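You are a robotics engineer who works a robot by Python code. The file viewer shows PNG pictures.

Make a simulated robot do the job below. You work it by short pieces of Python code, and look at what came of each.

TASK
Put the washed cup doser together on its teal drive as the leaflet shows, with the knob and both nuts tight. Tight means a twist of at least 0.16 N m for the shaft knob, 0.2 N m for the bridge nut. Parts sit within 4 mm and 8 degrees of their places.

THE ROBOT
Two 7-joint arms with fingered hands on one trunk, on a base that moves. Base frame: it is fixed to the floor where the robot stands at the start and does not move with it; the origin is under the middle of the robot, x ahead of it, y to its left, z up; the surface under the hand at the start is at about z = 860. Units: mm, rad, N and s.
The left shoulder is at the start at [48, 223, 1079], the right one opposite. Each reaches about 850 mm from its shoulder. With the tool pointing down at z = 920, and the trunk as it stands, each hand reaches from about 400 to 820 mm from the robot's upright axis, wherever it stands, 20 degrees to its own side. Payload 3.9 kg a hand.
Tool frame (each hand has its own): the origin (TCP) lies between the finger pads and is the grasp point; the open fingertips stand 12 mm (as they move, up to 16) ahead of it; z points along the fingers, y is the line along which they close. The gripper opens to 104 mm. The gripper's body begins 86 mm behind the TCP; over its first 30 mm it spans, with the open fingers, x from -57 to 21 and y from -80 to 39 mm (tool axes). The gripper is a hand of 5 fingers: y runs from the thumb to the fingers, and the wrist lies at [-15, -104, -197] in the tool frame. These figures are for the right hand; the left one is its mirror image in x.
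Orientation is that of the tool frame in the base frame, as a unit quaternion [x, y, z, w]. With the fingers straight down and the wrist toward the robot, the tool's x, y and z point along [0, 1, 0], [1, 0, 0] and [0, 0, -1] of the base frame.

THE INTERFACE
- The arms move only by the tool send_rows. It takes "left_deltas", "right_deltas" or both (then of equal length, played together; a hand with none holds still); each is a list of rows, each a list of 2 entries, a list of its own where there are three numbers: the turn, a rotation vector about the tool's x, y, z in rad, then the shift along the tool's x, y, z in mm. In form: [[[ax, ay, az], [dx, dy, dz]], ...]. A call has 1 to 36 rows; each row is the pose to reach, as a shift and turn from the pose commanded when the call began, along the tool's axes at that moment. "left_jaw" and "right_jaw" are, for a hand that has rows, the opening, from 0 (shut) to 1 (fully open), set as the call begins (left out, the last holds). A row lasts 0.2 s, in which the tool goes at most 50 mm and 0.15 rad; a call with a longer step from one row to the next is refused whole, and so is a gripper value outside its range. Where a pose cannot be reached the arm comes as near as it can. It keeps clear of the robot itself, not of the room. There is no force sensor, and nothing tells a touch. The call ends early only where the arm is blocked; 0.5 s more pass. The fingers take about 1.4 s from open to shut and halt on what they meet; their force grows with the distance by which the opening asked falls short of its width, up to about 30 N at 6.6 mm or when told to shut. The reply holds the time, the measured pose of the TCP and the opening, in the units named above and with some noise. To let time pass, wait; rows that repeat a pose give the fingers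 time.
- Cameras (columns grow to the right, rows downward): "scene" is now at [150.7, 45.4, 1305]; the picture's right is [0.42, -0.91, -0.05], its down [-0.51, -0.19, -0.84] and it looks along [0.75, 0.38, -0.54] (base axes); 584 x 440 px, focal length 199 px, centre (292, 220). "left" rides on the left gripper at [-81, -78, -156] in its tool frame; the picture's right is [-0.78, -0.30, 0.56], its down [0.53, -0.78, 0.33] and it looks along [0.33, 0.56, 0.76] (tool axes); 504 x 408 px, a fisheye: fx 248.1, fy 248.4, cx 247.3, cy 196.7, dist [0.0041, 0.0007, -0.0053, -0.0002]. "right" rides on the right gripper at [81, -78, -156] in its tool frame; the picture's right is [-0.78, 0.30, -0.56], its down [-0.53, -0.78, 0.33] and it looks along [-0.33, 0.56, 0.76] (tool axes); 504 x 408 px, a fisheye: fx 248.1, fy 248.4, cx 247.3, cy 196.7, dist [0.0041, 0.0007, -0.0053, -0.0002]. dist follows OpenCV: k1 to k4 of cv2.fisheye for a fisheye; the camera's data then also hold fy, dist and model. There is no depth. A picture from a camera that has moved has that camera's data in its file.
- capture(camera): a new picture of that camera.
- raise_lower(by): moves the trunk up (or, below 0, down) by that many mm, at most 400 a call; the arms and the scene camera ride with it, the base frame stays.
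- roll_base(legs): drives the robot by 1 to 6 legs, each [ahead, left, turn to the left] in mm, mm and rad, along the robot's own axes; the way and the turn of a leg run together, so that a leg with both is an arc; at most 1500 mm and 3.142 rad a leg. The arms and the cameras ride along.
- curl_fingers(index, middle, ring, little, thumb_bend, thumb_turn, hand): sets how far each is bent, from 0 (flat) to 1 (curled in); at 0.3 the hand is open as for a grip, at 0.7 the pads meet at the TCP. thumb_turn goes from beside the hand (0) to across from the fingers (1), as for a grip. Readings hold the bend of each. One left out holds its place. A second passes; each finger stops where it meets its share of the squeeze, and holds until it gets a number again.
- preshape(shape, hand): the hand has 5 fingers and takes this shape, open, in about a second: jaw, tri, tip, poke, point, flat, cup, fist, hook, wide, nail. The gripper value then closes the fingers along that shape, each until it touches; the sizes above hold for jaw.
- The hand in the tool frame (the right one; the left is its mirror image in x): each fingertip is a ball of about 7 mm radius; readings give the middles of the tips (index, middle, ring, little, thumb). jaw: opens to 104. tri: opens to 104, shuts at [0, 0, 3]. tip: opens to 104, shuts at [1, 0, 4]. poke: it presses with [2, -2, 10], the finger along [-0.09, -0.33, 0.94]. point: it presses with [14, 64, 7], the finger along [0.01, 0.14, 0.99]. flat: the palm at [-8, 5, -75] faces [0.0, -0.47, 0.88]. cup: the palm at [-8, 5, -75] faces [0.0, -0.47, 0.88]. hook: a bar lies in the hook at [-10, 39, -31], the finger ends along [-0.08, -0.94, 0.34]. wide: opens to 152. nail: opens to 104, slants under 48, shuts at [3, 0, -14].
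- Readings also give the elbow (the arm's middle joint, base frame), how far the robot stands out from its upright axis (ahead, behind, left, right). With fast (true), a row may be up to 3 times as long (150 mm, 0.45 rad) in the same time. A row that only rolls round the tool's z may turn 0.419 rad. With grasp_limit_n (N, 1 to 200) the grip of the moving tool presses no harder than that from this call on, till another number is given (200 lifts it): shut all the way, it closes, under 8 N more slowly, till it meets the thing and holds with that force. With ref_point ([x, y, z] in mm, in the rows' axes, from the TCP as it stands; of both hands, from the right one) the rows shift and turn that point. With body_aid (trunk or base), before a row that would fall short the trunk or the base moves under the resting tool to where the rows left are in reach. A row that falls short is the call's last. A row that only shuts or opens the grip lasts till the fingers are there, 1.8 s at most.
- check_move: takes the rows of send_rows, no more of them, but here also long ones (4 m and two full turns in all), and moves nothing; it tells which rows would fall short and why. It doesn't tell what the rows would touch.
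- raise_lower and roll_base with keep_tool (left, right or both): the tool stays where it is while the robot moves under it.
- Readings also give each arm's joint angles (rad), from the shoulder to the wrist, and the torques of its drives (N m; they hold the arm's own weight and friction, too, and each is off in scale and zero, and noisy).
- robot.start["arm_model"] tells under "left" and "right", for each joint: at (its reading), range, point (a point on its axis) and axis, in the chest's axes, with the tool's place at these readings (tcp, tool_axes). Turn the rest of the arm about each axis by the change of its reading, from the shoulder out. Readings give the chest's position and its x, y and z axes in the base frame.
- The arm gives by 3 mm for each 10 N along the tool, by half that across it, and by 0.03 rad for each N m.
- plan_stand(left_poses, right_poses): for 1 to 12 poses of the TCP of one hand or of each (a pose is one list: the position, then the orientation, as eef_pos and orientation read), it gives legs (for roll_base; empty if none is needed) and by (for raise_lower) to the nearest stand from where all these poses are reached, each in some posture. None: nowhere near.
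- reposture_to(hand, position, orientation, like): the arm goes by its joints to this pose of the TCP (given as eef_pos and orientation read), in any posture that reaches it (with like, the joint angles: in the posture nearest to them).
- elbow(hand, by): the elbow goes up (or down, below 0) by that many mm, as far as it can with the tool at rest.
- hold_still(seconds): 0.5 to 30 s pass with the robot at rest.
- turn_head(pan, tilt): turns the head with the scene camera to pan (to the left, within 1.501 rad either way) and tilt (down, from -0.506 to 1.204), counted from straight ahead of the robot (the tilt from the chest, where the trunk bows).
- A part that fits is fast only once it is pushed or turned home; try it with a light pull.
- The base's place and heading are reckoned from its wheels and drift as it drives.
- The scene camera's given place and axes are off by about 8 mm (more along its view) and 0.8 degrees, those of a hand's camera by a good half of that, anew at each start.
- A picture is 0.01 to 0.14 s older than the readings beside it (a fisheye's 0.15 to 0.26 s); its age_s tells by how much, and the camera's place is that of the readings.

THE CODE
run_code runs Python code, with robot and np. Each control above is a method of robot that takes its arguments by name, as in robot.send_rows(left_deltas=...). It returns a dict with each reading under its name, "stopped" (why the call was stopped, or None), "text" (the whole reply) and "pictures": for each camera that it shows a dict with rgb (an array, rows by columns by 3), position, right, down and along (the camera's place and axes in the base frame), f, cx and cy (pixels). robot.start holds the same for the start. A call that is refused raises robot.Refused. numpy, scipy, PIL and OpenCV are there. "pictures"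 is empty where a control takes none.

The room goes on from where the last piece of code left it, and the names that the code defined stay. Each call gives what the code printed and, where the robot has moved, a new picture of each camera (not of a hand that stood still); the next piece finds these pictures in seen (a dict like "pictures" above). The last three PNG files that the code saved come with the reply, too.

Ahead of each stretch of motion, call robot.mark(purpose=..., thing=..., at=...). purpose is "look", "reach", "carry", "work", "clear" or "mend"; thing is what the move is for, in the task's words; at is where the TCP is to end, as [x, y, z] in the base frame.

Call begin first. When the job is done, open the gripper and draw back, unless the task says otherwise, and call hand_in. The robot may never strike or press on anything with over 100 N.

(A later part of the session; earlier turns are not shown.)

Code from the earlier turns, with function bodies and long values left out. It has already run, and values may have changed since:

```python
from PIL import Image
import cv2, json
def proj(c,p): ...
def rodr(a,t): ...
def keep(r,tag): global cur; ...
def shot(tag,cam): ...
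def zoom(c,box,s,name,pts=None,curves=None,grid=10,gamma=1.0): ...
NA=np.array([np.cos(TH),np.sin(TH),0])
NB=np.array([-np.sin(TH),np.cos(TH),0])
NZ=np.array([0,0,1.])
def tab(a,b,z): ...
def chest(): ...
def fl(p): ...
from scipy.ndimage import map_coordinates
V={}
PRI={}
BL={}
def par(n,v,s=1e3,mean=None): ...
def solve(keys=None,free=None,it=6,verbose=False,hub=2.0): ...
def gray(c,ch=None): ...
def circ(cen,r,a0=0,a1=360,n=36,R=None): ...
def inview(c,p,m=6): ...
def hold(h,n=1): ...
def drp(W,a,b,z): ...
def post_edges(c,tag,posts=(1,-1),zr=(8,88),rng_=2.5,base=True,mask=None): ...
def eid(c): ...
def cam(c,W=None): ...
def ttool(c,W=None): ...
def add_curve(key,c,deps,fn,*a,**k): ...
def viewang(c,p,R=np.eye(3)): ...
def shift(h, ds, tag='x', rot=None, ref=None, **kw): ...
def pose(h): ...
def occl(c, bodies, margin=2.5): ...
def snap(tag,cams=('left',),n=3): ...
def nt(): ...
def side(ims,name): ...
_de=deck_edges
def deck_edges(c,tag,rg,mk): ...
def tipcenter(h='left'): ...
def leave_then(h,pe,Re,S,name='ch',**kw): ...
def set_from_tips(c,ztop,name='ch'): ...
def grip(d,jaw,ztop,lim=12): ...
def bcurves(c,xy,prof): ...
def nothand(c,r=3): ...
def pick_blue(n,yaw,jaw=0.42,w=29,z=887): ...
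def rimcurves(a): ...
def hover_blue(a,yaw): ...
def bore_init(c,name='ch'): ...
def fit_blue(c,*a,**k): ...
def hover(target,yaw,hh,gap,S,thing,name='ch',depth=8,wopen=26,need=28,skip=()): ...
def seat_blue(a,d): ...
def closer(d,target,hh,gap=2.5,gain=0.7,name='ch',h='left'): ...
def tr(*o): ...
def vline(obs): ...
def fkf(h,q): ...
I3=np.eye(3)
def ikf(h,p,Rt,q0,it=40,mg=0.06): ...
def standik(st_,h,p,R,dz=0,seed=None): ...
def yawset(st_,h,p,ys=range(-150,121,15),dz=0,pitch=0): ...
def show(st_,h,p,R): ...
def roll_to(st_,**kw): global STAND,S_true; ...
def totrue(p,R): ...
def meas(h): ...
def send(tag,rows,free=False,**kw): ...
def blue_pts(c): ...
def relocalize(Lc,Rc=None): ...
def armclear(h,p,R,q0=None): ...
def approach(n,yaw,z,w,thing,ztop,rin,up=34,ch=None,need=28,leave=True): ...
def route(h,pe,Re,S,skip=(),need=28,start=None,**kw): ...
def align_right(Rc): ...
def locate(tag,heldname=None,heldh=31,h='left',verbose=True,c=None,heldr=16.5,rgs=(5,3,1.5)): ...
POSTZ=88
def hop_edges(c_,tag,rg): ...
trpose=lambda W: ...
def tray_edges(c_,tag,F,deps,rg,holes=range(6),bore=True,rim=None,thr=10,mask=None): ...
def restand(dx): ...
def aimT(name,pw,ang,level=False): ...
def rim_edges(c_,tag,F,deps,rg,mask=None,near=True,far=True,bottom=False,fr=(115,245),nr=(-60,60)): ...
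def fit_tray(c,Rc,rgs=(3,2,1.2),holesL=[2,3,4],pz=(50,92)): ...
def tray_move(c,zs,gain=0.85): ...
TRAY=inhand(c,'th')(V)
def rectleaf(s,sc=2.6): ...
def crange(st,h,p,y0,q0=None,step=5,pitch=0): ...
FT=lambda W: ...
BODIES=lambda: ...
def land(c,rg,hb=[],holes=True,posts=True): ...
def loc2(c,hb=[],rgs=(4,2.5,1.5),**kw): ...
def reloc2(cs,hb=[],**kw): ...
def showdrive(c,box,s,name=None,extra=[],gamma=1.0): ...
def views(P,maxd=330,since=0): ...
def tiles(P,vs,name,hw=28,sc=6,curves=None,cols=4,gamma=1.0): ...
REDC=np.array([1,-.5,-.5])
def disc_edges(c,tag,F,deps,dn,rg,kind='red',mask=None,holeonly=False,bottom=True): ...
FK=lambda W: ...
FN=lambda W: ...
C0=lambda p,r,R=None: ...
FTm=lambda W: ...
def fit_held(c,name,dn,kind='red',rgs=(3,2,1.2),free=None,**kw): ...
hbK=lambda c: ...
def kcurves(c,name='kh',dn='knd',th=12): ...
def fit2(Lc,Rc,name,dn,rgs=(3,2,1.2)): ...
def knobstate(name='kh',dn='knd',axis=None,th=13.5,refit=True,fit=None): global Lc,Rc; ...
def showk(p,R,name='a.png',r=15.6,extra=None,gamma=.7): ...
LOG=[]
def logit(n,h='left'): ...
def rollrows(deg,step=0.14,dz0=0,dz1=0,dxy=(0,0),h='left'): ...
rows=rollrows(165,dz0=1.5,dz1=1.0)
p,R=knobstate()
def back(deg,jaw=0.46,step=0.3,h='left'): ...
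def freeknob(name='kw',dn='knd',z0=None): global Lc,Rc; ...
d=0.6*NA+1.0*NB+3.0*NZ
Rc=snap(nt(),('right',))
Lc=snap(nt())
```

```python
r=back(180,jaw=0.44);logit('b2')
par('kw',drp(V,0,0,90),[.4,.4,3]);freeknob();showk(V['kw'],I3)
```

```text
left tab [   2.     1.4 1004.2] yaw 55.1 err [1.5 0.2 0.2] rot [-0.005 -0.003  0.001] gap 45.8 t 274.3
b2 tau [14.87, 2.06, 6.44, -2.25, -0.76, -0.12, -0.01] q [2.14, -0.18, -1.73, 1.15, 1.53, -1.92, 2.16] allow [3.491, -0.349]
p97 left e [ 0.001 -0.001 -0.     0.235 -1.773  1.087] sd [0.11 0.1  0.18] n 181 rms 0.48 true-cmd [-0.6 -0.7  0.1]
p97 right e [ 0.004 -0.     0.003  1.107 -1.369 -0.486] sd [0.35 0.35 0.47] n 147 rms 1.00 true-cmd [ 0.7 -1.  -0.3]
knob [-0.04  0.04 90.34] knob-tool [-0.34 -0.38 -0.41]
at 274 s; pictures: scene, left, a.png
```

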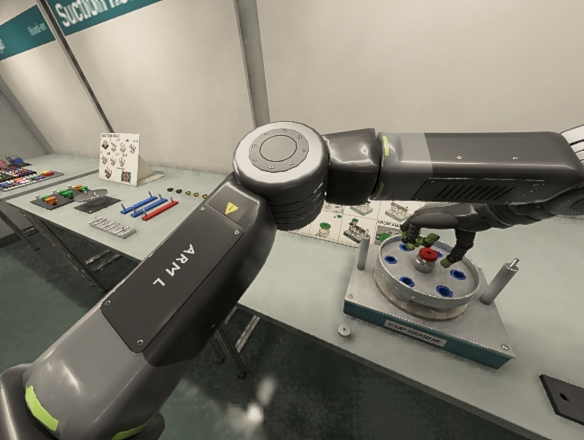

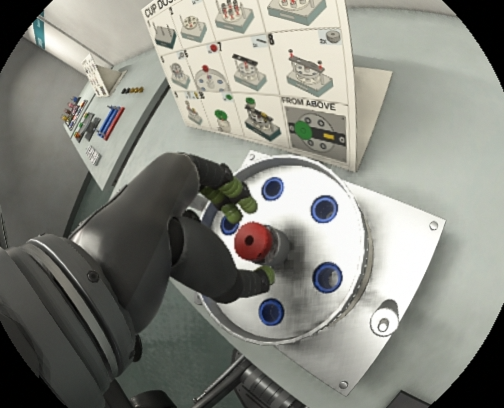

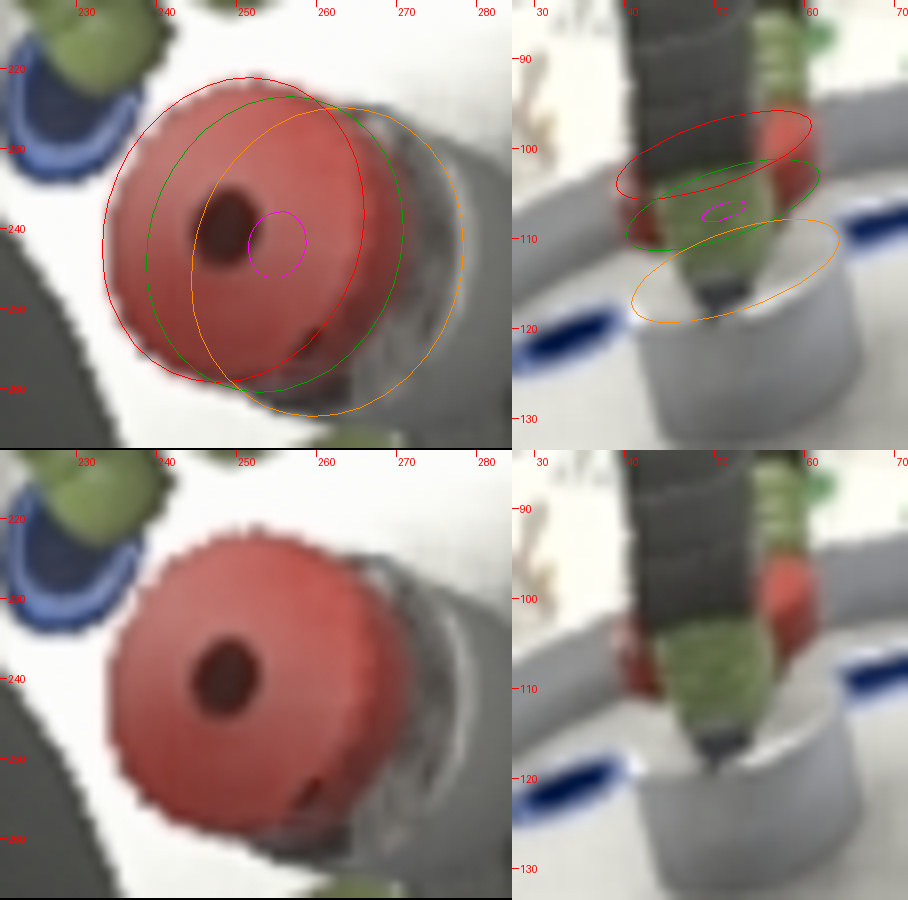

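```python
def topview(c,p,rmax=18,sc=8):
    g=np.arange(rmax,-rmax,-1/sc);A,B=np.meshgrid(g,g,indexing='ij');P=p+A[...,None]*NA+B[...,None]*NB
    uv=proj(cam(c),P.reshape(-1,3)).reshape(*A.shape,2).astype(np.float32)
    return Image.fromarray(cv2.remap(np.clip(np.asarray(c['rgb'],np.float32),0,255).astype(np.uint8),uv[...,0],uv[...,1],cv2.INTER_CUBIC))
def markang(c,p,rs=(12,13,14)):
    a=np.arange(0,360,2.);I=0
    for r_ in rs:
        uv=proj(cam(c),p+r_*(np.cos(np.radians(a))[:,None]*NA+np.sin(np.radians(a))[:,None]*NB));I=I+map_coordinates(gray(c,[1,0,0]),[uv[:,1],uv[:,0]],order=1)
    from scipy.ndimage import gaussian_filter1d as gf
    d=gf(I,1.5,mode='wrap')-gf(I,8,mode='wrap');return a[d.argmin()],round(d.min()/len(rs),1)
KV=[topview(Lc,V['kw'])];print(markang(Lc,V['kw']))
def stroke(deg=180,lim=12,pitch=0.75,step=0.27):
    T=np.array([NA,NB,NZ]);off=T@(V['kw']-ttool(Lc)[0]);off[2]-=pitch/2
    d=T.T@(off*[.6,.6,1])
    if np.linalg.norm(d)>0.5: shift('left',[d,d],left_jaw=0.0,grasp_limit_n=lim)
    r=send('x',hold('left'),left_jaw=0.0,grasp_limit_n=lim)
    r=send('x',rollrows(deg,step));logit('s')
    return r
print(np.array([NA,NB,NZ])@(V['kw']-ttool(Lc)[0]))
def stroke(deg=180,lim=12,pitch=0.75,step=0.27):
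    T=np.array([NA,NB,NZ]);off=T@(V['kw']-ttool(Lc)[0]);off[2]-=pitch/2
    d=T.T@(off*[.6,.6,1])
    r=shift('left',[d]*4,left_jaw=0.0,grasp_limit_n=lim);print(cur['left_finger_gap'])
    if cur['left_finger_gap']>27:send('x',hold('left'),left_jaw=0.0)
    r=send('x',rollrows(deg,step));logit('s')
    return r
for i in range(2):
    z0=V['kw'][2];stroke();t7=cur['left_joint torques'][6]
    back(180,jaw=0.44);par('kw',np.r_[drp(V,0,0,0)[:2],z0-.7],[.4,.4,3]);freeknob();KV.append(topview(Lc,V['kw']));print('mark',markang(Lc,V['kw']))
    if abs(t7)>0.27 or z0-V['kw'][2]<0.25:break
side(KV[-3:],'a.png')
```

```text
(np.float64(136.0), np.float32(-3.1))
[-0.335 -0.381 -0.413]
left tab [   0.6    1.6 1003. ] yaw 54.9 err [-0.   0.5 -0.2] rot [-0.003 -0.    -0.001] gap 24.2 t 276.6
24.2
left tab [  -0.8    1.5 1002.7] yaw -124.9 err [-1.5  0.5 -0.6] rot [-0.008  0.003  0.002] gap 23.6 t 279.5
s tau [18.62, -0.38, 7.46, 0.14, 0.26, 1.29, -0.17] q [1.8, 0.01, -1.25, 0.83, 2.08, -1.69, -1.24] allow [0.349, -3.491]
left tab [  -0.3    1.8 1002.8] yaw 55.2 err [-0.9  0.7 -0.5] rot [-0.004  0.001  0.004] gap 46.5 t 283.7
p98 left e [ 0.002 -0.002 -0.004  0.326 -1.028  0.136] sd [0.11 0.1  0.18] n 181 rms 0.52 true-cmd [-0.3 -1.3 -0.6]
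p98 right e [ 0.004  0.001  0.003  0.674 -1.331 -0.782] sd [0.34 0.34 0.47] n 142 rms 1.01 true-cmd [ 0.5 -0.9 -0.9]
knob [ 0.01  0.13 89.98] knob-tool [-0.17  0.34  0.83]
mark (np.float64(28.0), np.float32(-4.7))
left tab [  -0.     1.2 1003.1] yaw 55.0 err [-0.3 -0.2 -0.5] rot [-0.002  0.002 -0.001] gap 26.1 t 286.5
26.1
left tab [   0.2    2.  1002. ] yaw -125.1 err [-0.1  0.5 -1.5] rot [-0.002  0.006 -0.002] gap 24.5 t 289.5
s tau [19.47, -0.36, 8.09, 0.96, 0.55, 0.75, 0.0] q [1.78, 0.0, -1.21, 0.82, 2.03, -1.71, -1.24] allow [0.349, -3.491]
left tab [   0.8    2.6 1004.7] yaw 55.1 err [0.5 1.2 1.1] rot [0.006 0.001 0.001] gap 44.5 t 293.6
p99 left e [-0.003 -0.    -0.024 -1.711 -1.417  1.235] sd [0.12 0.1  0.19] n 179 rms 0.77 true-cmd [-0.8 -0.7  0.9]
p99 right e [ 0.004  0.001  0.003  0.54  -1.258 -0.543] sd [0.34 0.35 0.47] n 144 rms 1.03 true-cmd [ 0.5 -1.  -0.9]
knob [-0.01 -0.12 89.41] knob-tool [ 0.3  -1.   -1.99]
mark (np.float64(146.0), np.float32(-3.9))
at 294 s; pictures: scene, a.png
```

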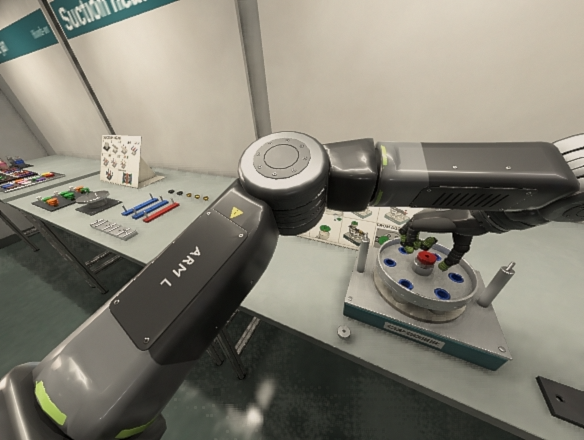

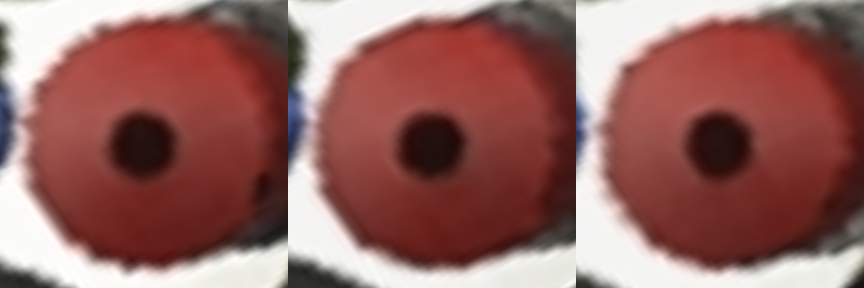

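```python
TRAY0=(TRAY[0].copy(),TRAY[1].copy())
par('tra',[0,0,0],[.6,.6,.2])
FT=lambda W:(TRAY0[0]+np.r_[W['tra'][:2],0],rodr(NZ,W['tra'][2])@TRAY0[1])
_te=tray_edges
def land(c,rg,hb=[],holes=True,posts=True):
    tag='N'+c['tag']+c['cam']
    for k in[k for k in BL if k[0]==tag]:BL.pop(k)
    E=[np.zeros((0,2))];cc=cam(c);hub=[(drp(V,0,0,72),17.5,22)];ps=[(drp(V,0,b*117.7,98),9,98) for b in(1,-1)]
    mk=occl(c,BODIES()+hub+hb)
    if posts:
        for b in(1,-1):
            if inview(c,drp(V,0,b*117.7,50),5):
                if np.linalg.norm((cc['position']-drp(V,0,b*117.7,0))[:2])>35:E.append(post_edges(c,tag,(b,),rng_=rg,mask=mk,zr=(8,POSTZ)))
    if rg<3:E.append(_de(c,tag,rg,occl(c,BODIES()+hub+hb+ps)))
    if holes:
        m0=occl(c,hub+hb+[p for p in ps if np.linalg.norm((p[0]-cc['position'])[:2])<np.linalg.norm((drp(V,0,0,0)-cc['position'])[:2])],1)
        rim=np.zeros(c['rgb'].shape[:2],np.uint8);cv2.fillPoly(rim,[proj(cc,circ(drp(V,0,0,67),83,n=72)[0]).round().astype(np.int32)],1)
        mk2=lambda uv:m0(uv)&(rim[np.clip(uv[:,1].round().astype(int),0,rim.shape[0]-1),np.clip(uv[:,0].round().astype(int),0,rim.shape[1]-1)]>0)
        E.append(tray_edges(c,tag,FT,['tra'],rg,bore=False,mask=mk2))
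    c['E']=np.vstack(E);return [k for k in BL if k[0]==tag]
def trayfit(cs,hb):
    for c in cs:V[eid(c)][:]=PRI[eid(c)][0]
    for rg in(4,2.5,1.5):
        ks=sum([land(c,rg,hb) for c in cs],[]);sd=solve(keys=ks,free=['tra']+[eid(c) for c in cs],it=3)
    f=np.concatenate([BL[k][1](V) for k in ks])
    print(cs[0]['tag'],'tray',V['tra'][:2].round(2),'deg %.2f'%np.degrees(V['tra'][2]),'rms %.2f'%np.sqrt(np.mean(f**2)),[V[eid(c)].round(3) for c in cs])
for t in('p94','p97','p98','p99'):
    trayfit([shot(t,'left'),shot(t,'right')],[(V['kw'],17,14)])
zoom(Lc,(200,130,460,400),4,'a.png',pts=Lc['E'])
```

```text
p94 tray [ 0.11 -0.02] deg 0.54 rms 0.76 [array([ 0.   ,  0.001, -0.001, -0.551, -2.222,  1.161]), array([ 0.003, -0.001,  0.003,  0.564, -1.654,  0.105])]
p97 tray [ 0.2  -0.04] deg 0.43 rms 0.73 [array([ 0.001, -0.   ,  0.001,  0.503, -1.846,  1.239]), array([ 0.004, -0.001,  0.003,  1.14 , -1.313, -0.494])]
p98 tray [0.05 0.13] deg 0.49 rms 0.78 [array([ 0.001, -0.002, -0.002,  0.476, -0.988,  0.38 ]), array([ 0.004,  0.001,  0.003,  0.729, -1.283, -0.806])]
p99 tray [ 0.22 -0.05] deg 1.81 rms 0.93 [array([-0.   ,  0.001, -0.003, -1.204, -1.61 ,  1.76 ]), array([ 0.003, -0.002,  0.003,  0.549, -1.052, -0.594])]
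at 294 s; pictures: a.png
```

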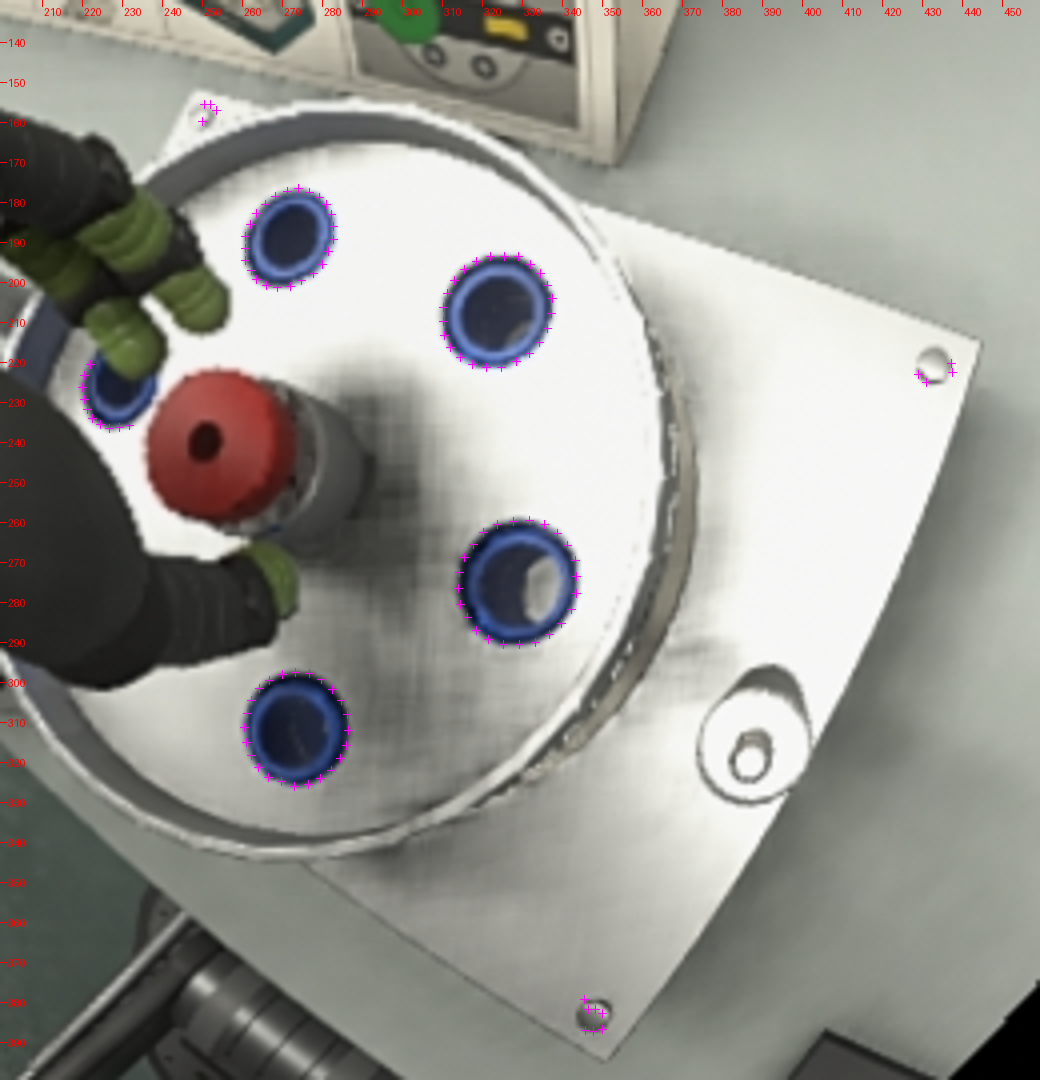

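```python
ims=[topview(shot(t,'left'),drp(V,0,0,50.4),rmax=95,sc=2.8) for t in('p98','p99')];side(ims,'a.png')
ims=[zoom(shot(t,'right'),(0,85,125,205),4,None,gamma=.8) for t in('p98','p99')];side(ims,'b.png')
a_=np.asarray(shot('p98','right')['rgb'],float);b_=np.asarray(shot('p99','right')['rgb'],float)
zoom(np.clip(128+3*(b_-a_),0,255),(0,70,200,280),4,'c.png')
```

```text
at 294 s; pictures: a.png, b.png, c.png
```

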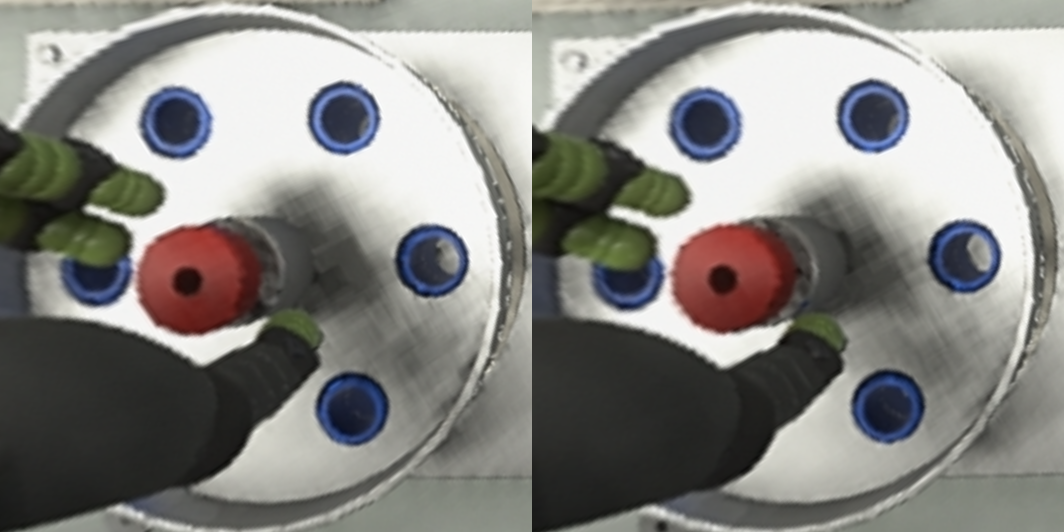

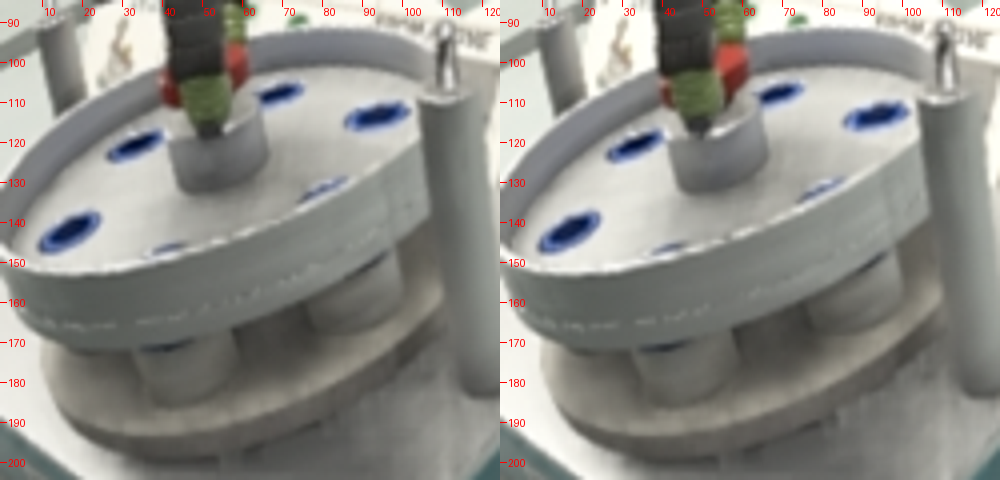

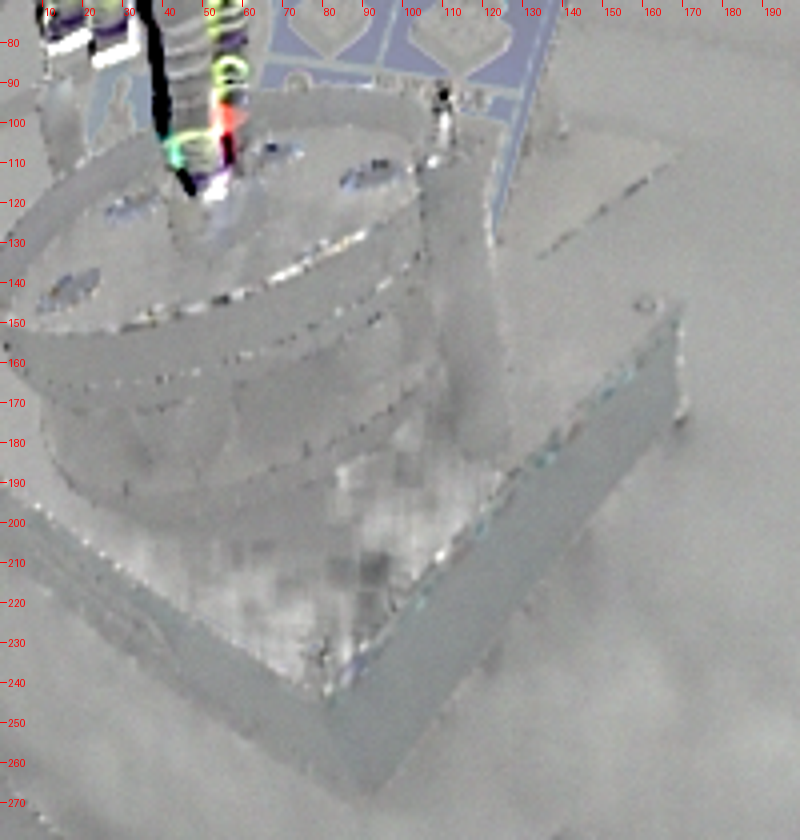

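```python
import time
V['tra'][:]=[0.1,0,np.radians(0.45)]
_fk=freeknob
def freeknob(*a,**k):
    time.sleep(0.5);return _fk(*a,**k)
freeknob();HZ=[V['kw'][2]]
for i in range(3):
    z0=V['kw'][2];stroke(pitch=0.6,step=0.3);t7=cur['left_joint torques'][6];print(cur['left_fingertips'])
    back(180,jaw=0.45,step=0.33);par('kw',np.r_[drp(V,0,0,0)[:2],z0-.6],[.4,.4,3]);freeknob();HZ.append(V['kw'][2])
    if abs(t7)>0.3 or z0-V['kw'][2]<0.2:break
print(np.array(HZ)-drp(V,0,0,0)[2]);showk(V['kw'],I3)
```

```text
p100 left e [-0.003  0.002 -0.021 -1.311 -1.498  1.607] sd [0.13 0.14 0.22] n 148 rms 0.71 true-cmd [-0.4 -0.9  1.3]
p100 right e [ 0.004  0.     0.003  0.548 -1.275 -0.545] sd [0.34 0.34 0.47] n 145 rms 0.96 true-cmd [ 0.5 -1.  -0.9]
knob [ 0.18  0.08 89.43] knob-tool [ 0.13 -0.6  -2.34]
left tab [   0.2    2.  1002.3] yaw 54.9 err [-0.3  0.6  1.1] rot [ 0.006  0.002 -0.004] gap 26.4 t 294.8
26.4
left tab [   0.5    1.1 1001.7] yaw -125.0 err [ 0.  -0.3  0.5] rot [-0.01   0.001 -0.001] gap 25.9 t 297.7
s tau [17.61, -1.4, 8.5, 1.01, 1.02, 0.76, -0.04] q [1.8, 0.02, -1.25, 0.84, 2.07, -1.69, -1.24] allow [0.349, -3.491]
[[-9.3, 18.0, 4.3], [10.1, 18.9, 2.5], [24.9, -3.7, -65.1], [37.3, -4.8, -70.5], [-0.2, -21.4, 3.7]]
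left tab [   1.4    0.9 1001.3] yaw 54.9 err [ 0.9 -0.5  0.1] rot [-0.001 -0.002 -0.003] gap 47.4 t 302.2
p101 left e [ 0.001  0.     0.002 -1.32  -0.473 -0.584] sd [0.12 0.13 0.21] n 148 rms 0.36 true-cmd [-1.1 -1.  -0.1]
p101 right e [ 0.003 -0.     0.003  0.52  -0.981 -0.394] sd [0.34 0.35 0.47] n 148 rms 1.02 true-cmd [ 0.4 -0.6 -0.6]
knob [ 0.06  0.09 88.62] knob-tool [ 0.39 -0.05  0.84]
left tab [   1.6    0.5 1000.9] yaw 54.9 err [ 0.7 -0.7 -0.9] rot [ 0.001 -0.002 -0.002] gap 25.8 t 304.3
25.8
left tab [  -0.3    1.4 1001.3] yaw -124.6 err [-1.3  0.1 -0.5] rot [-0.009 -0.002  0.006] gap 25.5 t 307.1
s tau [20.19, -1.05, 9.69, 0.36, 0.68, 1.85, -0.21] q [1.78, 0.01, -1.23, 0.84, 2.05, -1.69, -1.23] allow [0.349, -3.491]
[[-9.2, 17.7, 3.7], [7.6, 19.4, 2.8], [25.0, -3.8, -64.8], [37.0, -6.2, -71.6], [-1.7, -21.4, 2.3]]
left tab [  -0.1    1.4 1001.6] yaw 55.0 err [-1.   0.2 -0.2] rot [-0.002 -0.002 -0.001] gap 46.9 t 311.3
p102 left e [-0.001  0.001  0.001 -0.365 -0.431  0.217] sd [0.12 0.13 0.21] n 149 rms 0.33 true-cmd [-0.9 -0.6 -0.5]
p102 right e [ 0.004 -0.001  0.003  0.684 -0.725 -0.481] sd [0.35 0.36 0.48] n 149 rms 1.08 true-cmd [ 0.6 -0.2 -0.4]
knob [ 0.11  0.02 87.94] knob-tool [ 0.32 -0.51  0.08]
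left tab [   0.3    1.4 1001.2] yaw 55.0 err [-0.5  0.4 -0.3] rot [-0.001 -0.002 -0.001] gap 24.4 t 313.3
24.4
left tab [  -0.7    2.  1000.9] yaw -125.0 err [-1.6  1.  -0.6] rot [-0.004  0.001  0.   ] gap 24.7 t 316.2
s tau [19.35, -0.63, 8.25, 0.19, 0.43, 1.38, -0.19] q [1.79, 0.01, -1.25, 0.84, 2.06, -1.69, -1.24] allow [0.349, -3.491]
[[-8.8, 18.9, 4.2], [9.6, 19.7, 3.4], [24.7, -3.4, -64.9], [37.3, -4.6, -71.0], [-2.4, -21.1, 2.6]]
left tab [   1.4    2.  1001.2] yaw 55.3 err [ 0.5  1.1 -0.4] rot [-0.001  0.001  0.004] gap 47.5 t 320.2
p103 left e [ 0.     0.001 -0.001 -1.227 -1.958  0.686] sd [0.12 0.13 0.21] n 149 rms 0.39 true-cmd [-1.  -1.3 -0. ]
p103 right e [ 0.003 -0.001  0.003  0.635 -1.579 -0.304] sd [0.34 0.35 0.48] n 141 rms 1.02 true-cmd [ 0.4 -1.1 -0.3]
knob [ 0.01  0.   87.34] knob-tool [-0.08  0.21 -0.73]
[89.431 88.623 87.936 87.341]
at 320 s; pictures: scene, a.png
```

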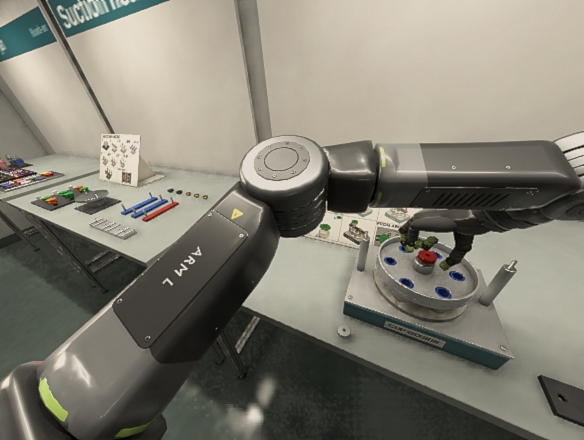

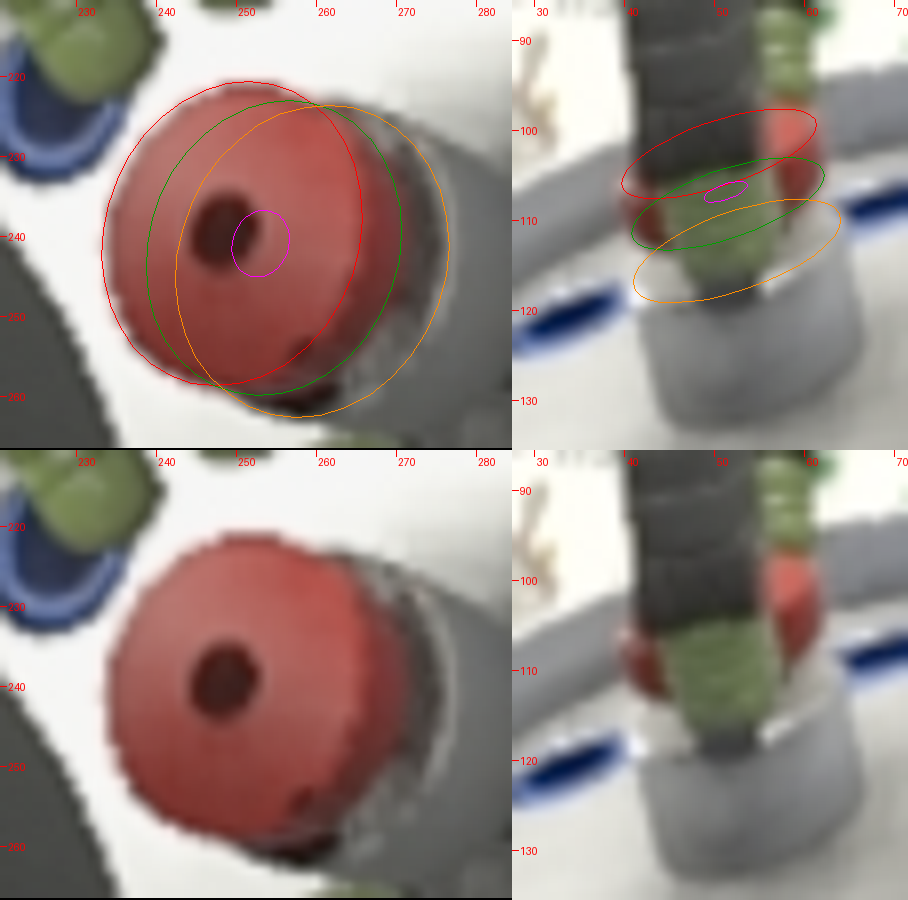

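```python
for i in range(3):
    z0=V['kw'][2];stroke(pitch=0.0,step=0.3);t7=cur['left_joint torques'][6];print(cur['left_fingertips'])
    if abs(t7)>0.33:print('high torque');break
    back(180,jaw=0.45,step=0.33);par('kw',np.r_[drp(V,0,0,0)[:2],z0-.6],[.4,.4,3]);freeknob();HZ.append(V['kw'][2])
    if z0-V['kw'][2]<0.25:break
print(np.array(HZ)-drp(V,0,0,0)[2]);showk(V['kw'],I3)
```

```text
left tab [   1.1    1.8 1000.8] yaw 55.0 err [0.1 0.4 0.1] rot [-0.     0.002 -0.001] gap 25.8 t 322.2
25.8
left tab [   0.3    1.6 1000.4] yaw -125.0 err [-0.7  0.2 -0.3] rot [-0.009 -0.002 -0.002] gap 25.8 t 325.1
s tau [18.05, -0.82, 7.79, 0.13, 0.34, 1.27, -0.17] q [1.8, 0.01, -1.24, 0.84, 2.06, -1.69, -1.24] allow [0.349, -3.491]
[[-9.2, 18.3, 3.5], [9.0, 18.7, 3.5], [25.7, -5.3, -66.3], [37.3, -5.1, -70.6], [-0.6, -20.1, 3.1]]
left tab [  -0.9   -0.1 1001.6] yaw 55.4 err [-1.8 -1.5  0.9] rot [-0.    -0.001  0.006] gap 47.2 t 329.1
p104 left e [-0.001  0.001 -0.004  0.339 -0.187 -0.266] sd [0.12 0.13 0.21] n 149 rms 0.40 true-cmd [-0.8 -1.  -0.3]
p104 right e [ 0.003  0.001  0.002  0.789 -1.523 -0.593] sd [0.34 0.34 0.47] n 148 rms 1.02 true-cmd [ 0.5 -0.9 -0.7]
knob [ 0.01  0.12 86.76] knob-tool [ 0.28  0.32 -0.48]
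left tab [   0.6    1.1 1000.2] yaw 55.2 err [-0.1 -0.1 -0.2] rot [-0. -0.  0.] gap 27.2 t 331.2
27.2
left tab [   0.6    1.1 1000.2] yaw 55.2 err [-0.1 -0.1 -0.3] rot [-0.    -0.001  0.   ] gap 27.1 t 331.8
left tab [   3.1    1.2 1001. ] yaw -124.6 err [ 2.4 -0.   0.6] rot [-0.007 -0.006  0.004] gap 25.2 t 334.7
s tau [17.94, -0.73, 6.71, 1.64, 0.85, -0.81, -0.04] q [1.81, 0.02, -1.26, 0.84, 2.08, -1.68, -1.24] allow [0.349, -3.491]
[[-9.2, 20.8, 3.9], [8.1, 17.7, 2.9], [25.0, -5.3, -64.7], [37.0, -6.2, -70.8], [1.8, -18.9, 2.0]]
left tab [  1.5   1.  999.8] yaw 55.1 err [ 0.8 -0.2 -0.7] rot [-0.    -0.    -0.001] gap 47.3 t 338.8
p105 left e [-0.     0.001  0.001  0.294 -1.637  1.645] sd [0.12 0.13 0.21] n 153 rms 0.39 true-cmd [ 0.9 -1.9 -0.1]
p105 right e [ 0.002 -0.001  0.003  0.429 -1.761  0.332] sd [0.35 0.35 0.48] n 148 rms 1.02 true-cmd [ 0.1 -1.   0.3]
knob [ 0.04  0.02 86.67] knob-tool [-1.8   0.94 -0.13]
[89.431 88.623 87.936 87.341 86.762 86.673]
at 339 s; pictures: scene, a.png
```

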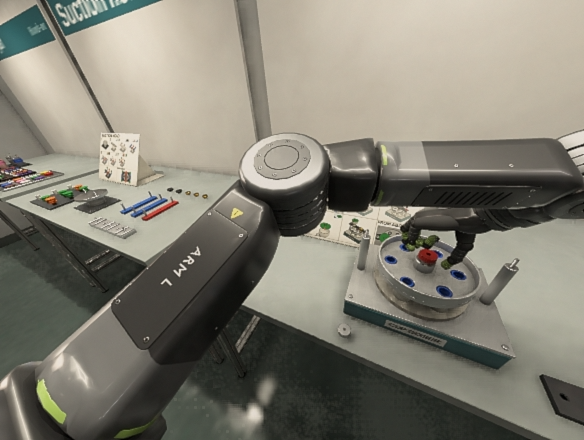

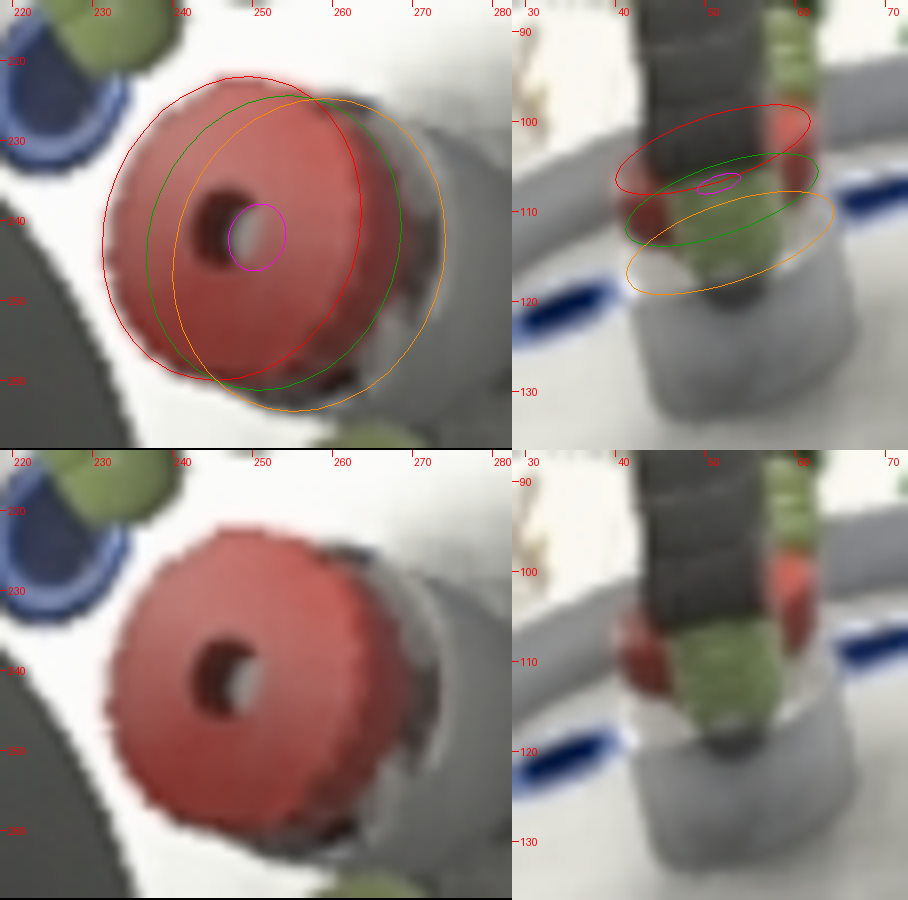

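```python
def kfit(L_,R_,name='kw',dn='knd'):
    for rg in(2.5,1.2):
        for k in[k for k in BL if k[0]=='HH']:BL.pop(k)
        a=viewang(L_,V[name]);mk=nothand(L_,1)
        add_curve(('HH','h'),L_,[name,dn],lambda W:circ(W[name],W[dn][1],a+110,a+250,12),+1,min(rg,2),ch=np.array([1.,0,0]),thr=12,neff=5)
        add_curve(('HH','far'),L_,[name,dn],lambda W:circ(W[name],W[dn][0],a+80,a+280,40),-1,rg,ch=REDC,thr=8,neff=12,mask=mk)
        a2=viewang(R_,V[name])
        add_curve(('HH','r'),R_,[name,dn],lambda W:circ(W[name],W[dn][0],a2+80,a2+280,40),-1,rg,ch=REDC,thr=15,neff=8,mask=nothand(R_,1))
        solve(keys=[k for k in BL if k[0]=='HH'],free=[name],it=3)
    return (np.array([NA,NB,NZ])@(V[name]-drp(V,0,0,0))).round(2)
for t,z in zip(('p94','p97','p98','p100','p101','p102','p103','p104','p105'),(91,90.3,90,89.4,88.6,88,87.3,86.7,86.2)):
    par('kw',drp(V,0,0,z),[.15,.15,3]);print(t,kfit(shot(t,'left'),shot(t,'right')))
tiles(drp(V,0,0,82),[shot(t,'left') for t in('p102','p103','p104','p105')],'a.png',hw=25,sc=10,cols=2,gamma=.7)
tiles(drp(V,0,0,78),[shot(t,'right') for t in('p102','p103','p104','p105')],'b.png',hw=18,sc=14,cols=2,gamma=.7)
```

```text
p94 [-0.02  0.06 91.03]
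p97 [ 0.06  0.03 90.19]
p98 [ 0.09  0.09 89.97]
p100 [ 0.1   0.02 89.48]
p101 [ 0.06 -0.01 88.54]
p102 [ 0.04 -0.04 87.85]
p103 [ 0.02 -0.04 87.21]
p104 [ 0.05  0.02 86.7 ]
p105 [ 0.1   0.04 86.62]
at 339 s; pictures: a.png, b.png
```

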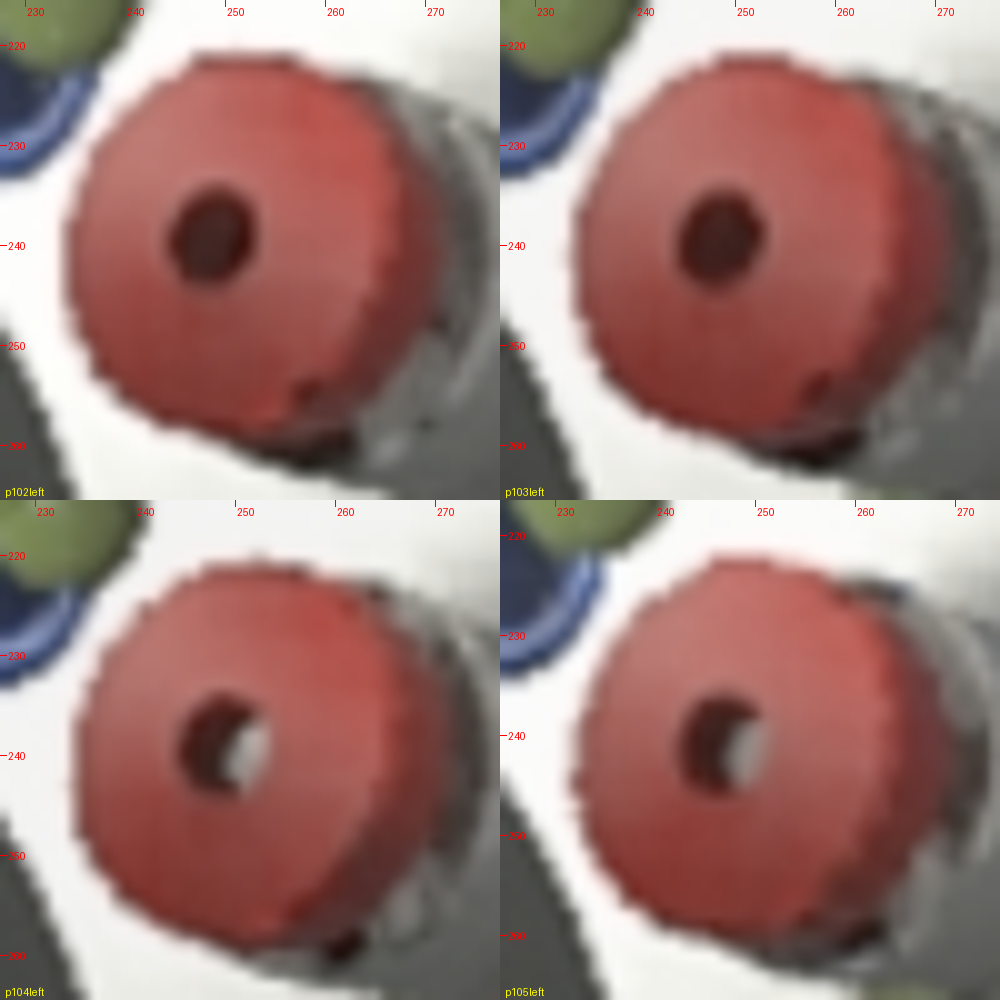

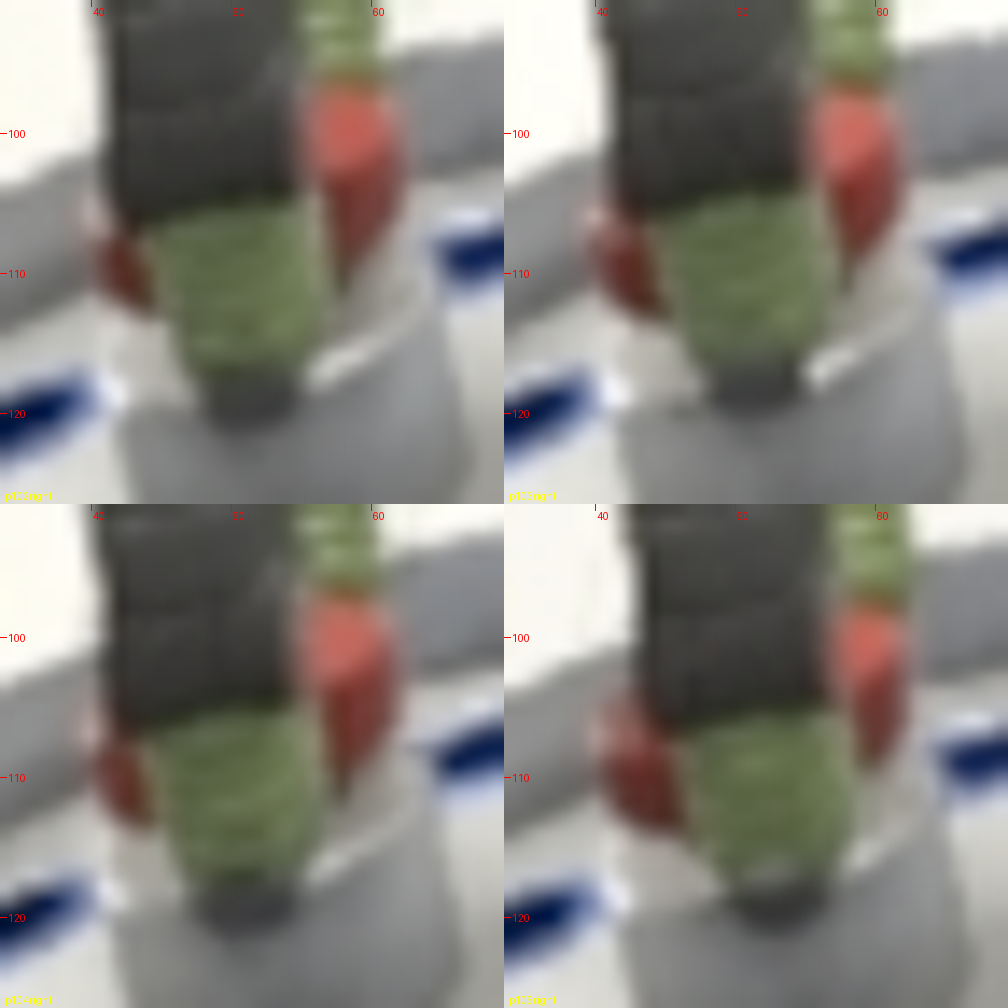

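```python
def jac(h,q,pt=None):
    cp,cr=chest();cp,cr=totrue(cp,cr);pos,Rc,pts,axs=fkf(h,q);P=(cr@pts.T).T+cp;A=(cr@axs.T).T;x=cr@pos+cp
    return np.vstack([np.cross(A,(x-P)/1000).T,A.T])
SIGT=np.array([.4,.4,.3,.3,.06,.06,.025])
def wrench(l,ref,h='left'):
    J=jac(h,l['q']);dt=l['tau']-ref;A=J.T/SIGT[:,None];pr=np.diag([1/15]*3+[1/.15,1/.15,1/2])
    Hh=A.T@A+pr@pr;w=np.linalg.solve(Hh,A.T@(dt/SIGT));T=np.array([NA,NB,NZ])
    return (T@w[:3]).round(1),(T@w[3:]).round(3),np.sqrt(np.diag(np.linalg.inv(Hh)))[5].round(3),((dt-J.T@w)/SIGT).round(1)
ends=[l for l in LOG if l['n'] in('s','s2')];ref=np.mean([l['tau'] for l in ends[:-1]],0)
for l in ends:print(l['tau'],*wrench(l,ref),l['tips'][[0,1,4],:2].ravel())
```

```text
[18.59 -1.09  8.52  0.79  0.7   1.34 -0.16] [-0.3 -0.7 -0.2] [-0.038 -0.001 -0.016] 0.084 [-0.4  0.4  0.4  0.4 -0.   0.  -0. ] [ -8.8  19.    8.3  20.9   0.1 -20.3]
[18.62 -0.38  7.46  0.14  0.26  1.29 -0.17] [ 1.   0.3 -1.3] [0.004 0.01  0.006] 0.085 [ 0.8  0.1 -1.4 -0.2  0.3  0.1 -0. ] [ -8.2  18.1   8.8  17.4  -0.8 -21. ]
[19.47 -0.36  8.09  0.96  0.55  0.75  0.  ] [-1.7  1.7  0.8] [ 0.099 -0.101  0.079] 0.084 [ 0.7  0.1 -0.7  1.1 -0.2  0.1  0. ] [ -9.1  19.1   9.2  20.    0.8 -19.4]
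[17.61 -1.4   8.5   1.01  1.02  0.76 -0.04] [-3.1  0.5 -1.1] [-0.104  0.072 -0.013] 0.085 [-1.1  0.3  1.2 -0.3  0.  -0.  -0. ] [ -9.3  18.   10.1  18.9  -0.2 -21.4]
[20.19 -1.05  9.69  0.36  0.68  1.85 -0.21] [ 2.1 -1.6  3. ] [ 0.021 -0.016 -0.013] 0.085 [-0.5 -0.3  1.2  0.1 -0.3 -0.1  0. ] [ -9.2  17.7   7.6  19.4  -1.7 -21.4]
[19.35 -0.63  8.25  0.19  0.43  1.38 -0.19] [ 1.2 -0.1  0.5] [ 0.029  0.001 -0.033] 0.084 [ 0.5 -0.2 -0.6 -0.3  0.1 -0.  -0. ] [ -8.8  18.9   9.6  19.7  -2.4 -21.1]
[18.05 -0.82  7.79  0.13  0.34  1.27 -0.17] [ 0.7 -0.1 -1.7] [-0.013  0.041 -0.014] 0.085 [ 0.  -0.2 -0.1 -0.7  0.1 -0.  -0. ] [ -9.2  18.3   9.   18.7  -0.6 -20.1]
[17.94 -0.73  6.71  1.64  0.85 -0.81 -0.04] [-6.8  5.2 -2. ] [ 0.089 -0.045 -0.243] 0.084 [ 1.2 -0.2 -1.7  0.1  0.1  0.1  0. ] [ -9.2  20.8   8.1  17.7   1.8 -18.9]
at 339 s; pictures: none, as the robot has not moved
```

```python
d=-1.2*NA+0.6*NB+0.0*NZ
shift('left',[d]*4,left_jaw=0.0,grasp_limit_n=19);logit('gk');
r=send('x',rollrows(42,0.13));logit('tk');print(cur['left_fingertips'])
def avgread(h='left',n=8):
    T_=[];
    for i in range(n):
        r=robot.capture(camera=h)
        if h+'_joint torques' in r:T_.append(r[h+'_joint torques'])
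    return np.mean(T_,0) if T_ else None
print(avgread())
```

```text
left tab [   1.4    1.1 1000.7] yaw 55.0 err [ 1.7 -0.7  0.4] rot [ 0.     0.001 -0.003] gap 25.2 t 340.0
gk tau [15.4, 1.52, 7.11, -1.72, -0.63, -0.15, 0.06] q [2.1, -0.18, -1.68, 1.15, 1.47, -1.95, 2.15] allow [3.491, -0.349]
left tab [   1.2   -0.1 1000. ] yaw 13.8 err [ 1.5 -1.9 -0.3] rot [ 0.004 -0.001  0.012] gap 20.9 t 341.9
tk tau [15.63, 0.31, 10.59, -0.39, -0.19, 0.28, -0.37] q [2.1, 0.06, -1.64, 1.53, 1.32, -1.62, 1.68] allow [2.793, -1.047]
[[-9.0, 17.0, 3.7], [9.5, 18.3, 4.1], [25.0, -4.2, -65.2], [36.9, -4.9, -71.1], [-8.3, -18.3, 1.7]]
None
at 342 s; pictures: scene, left
```

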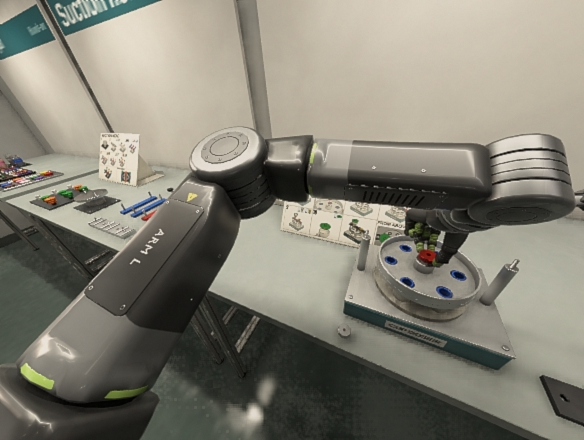

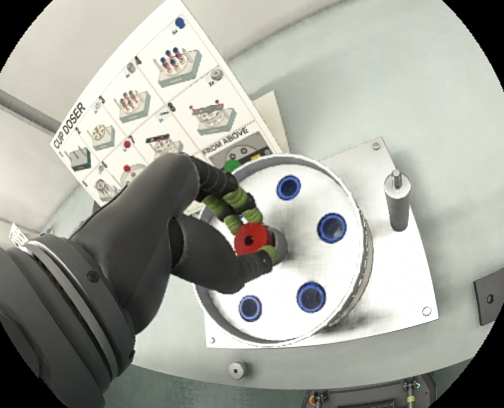

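```python
robot.mark(purpose='clear',thing='shaft knob',at=fl(tab(-100,90,1060)))
r=send('x',hold('left'),left_jaw=0.42,free=True);logit('ok')
print(wrench(LOG[-2],LOG[-1]['tau']))
time.sleep(.4);Lc,Rc=snap(nt(),('left','right'));trayfit([Lc,Rc],[(V['kw'],17,14)])
par('kw',drp(V,0,0,86.4),[.15,.15,3]);print(kfit(Lc,Rc));showk(V['kw'],I3)
```

```text
left tab [  -0.9    0.4 1001. ] yaw 13.1 err [-0.6 -1.3  0.7] rot [ 0.003 -0.    -0.001] gap 44.4 t 343.5
ok tau [15.28, 1.11, 8.71, -2.26, -0.81, 0.08, 0.03] q [2.1, 0.06, -1.63, 1.53, 1.32, -1.61, 1.66] allow [2.793, -1.047]
(array([-5. ,  0.3,  2.6]), array([-0.101, -0.048, -0.483]), np.float64(0.077), array([-1.4,  1.3,  1.3,  1.4, -0.3, -0. ,  0.1]))
p106 tray [0.05 0.08] deg 0.49 rms 0.72 [array([ 0.   , -0.001,  0.002,  0.04 ,  1.264,  0.783]), array([ 0.003, -0.   ,  0.003,  0.401, -1.224, -0.091])]
[-0.11 -0.01 86.76]
at 343 s; pictures: scene, left, a.png
```

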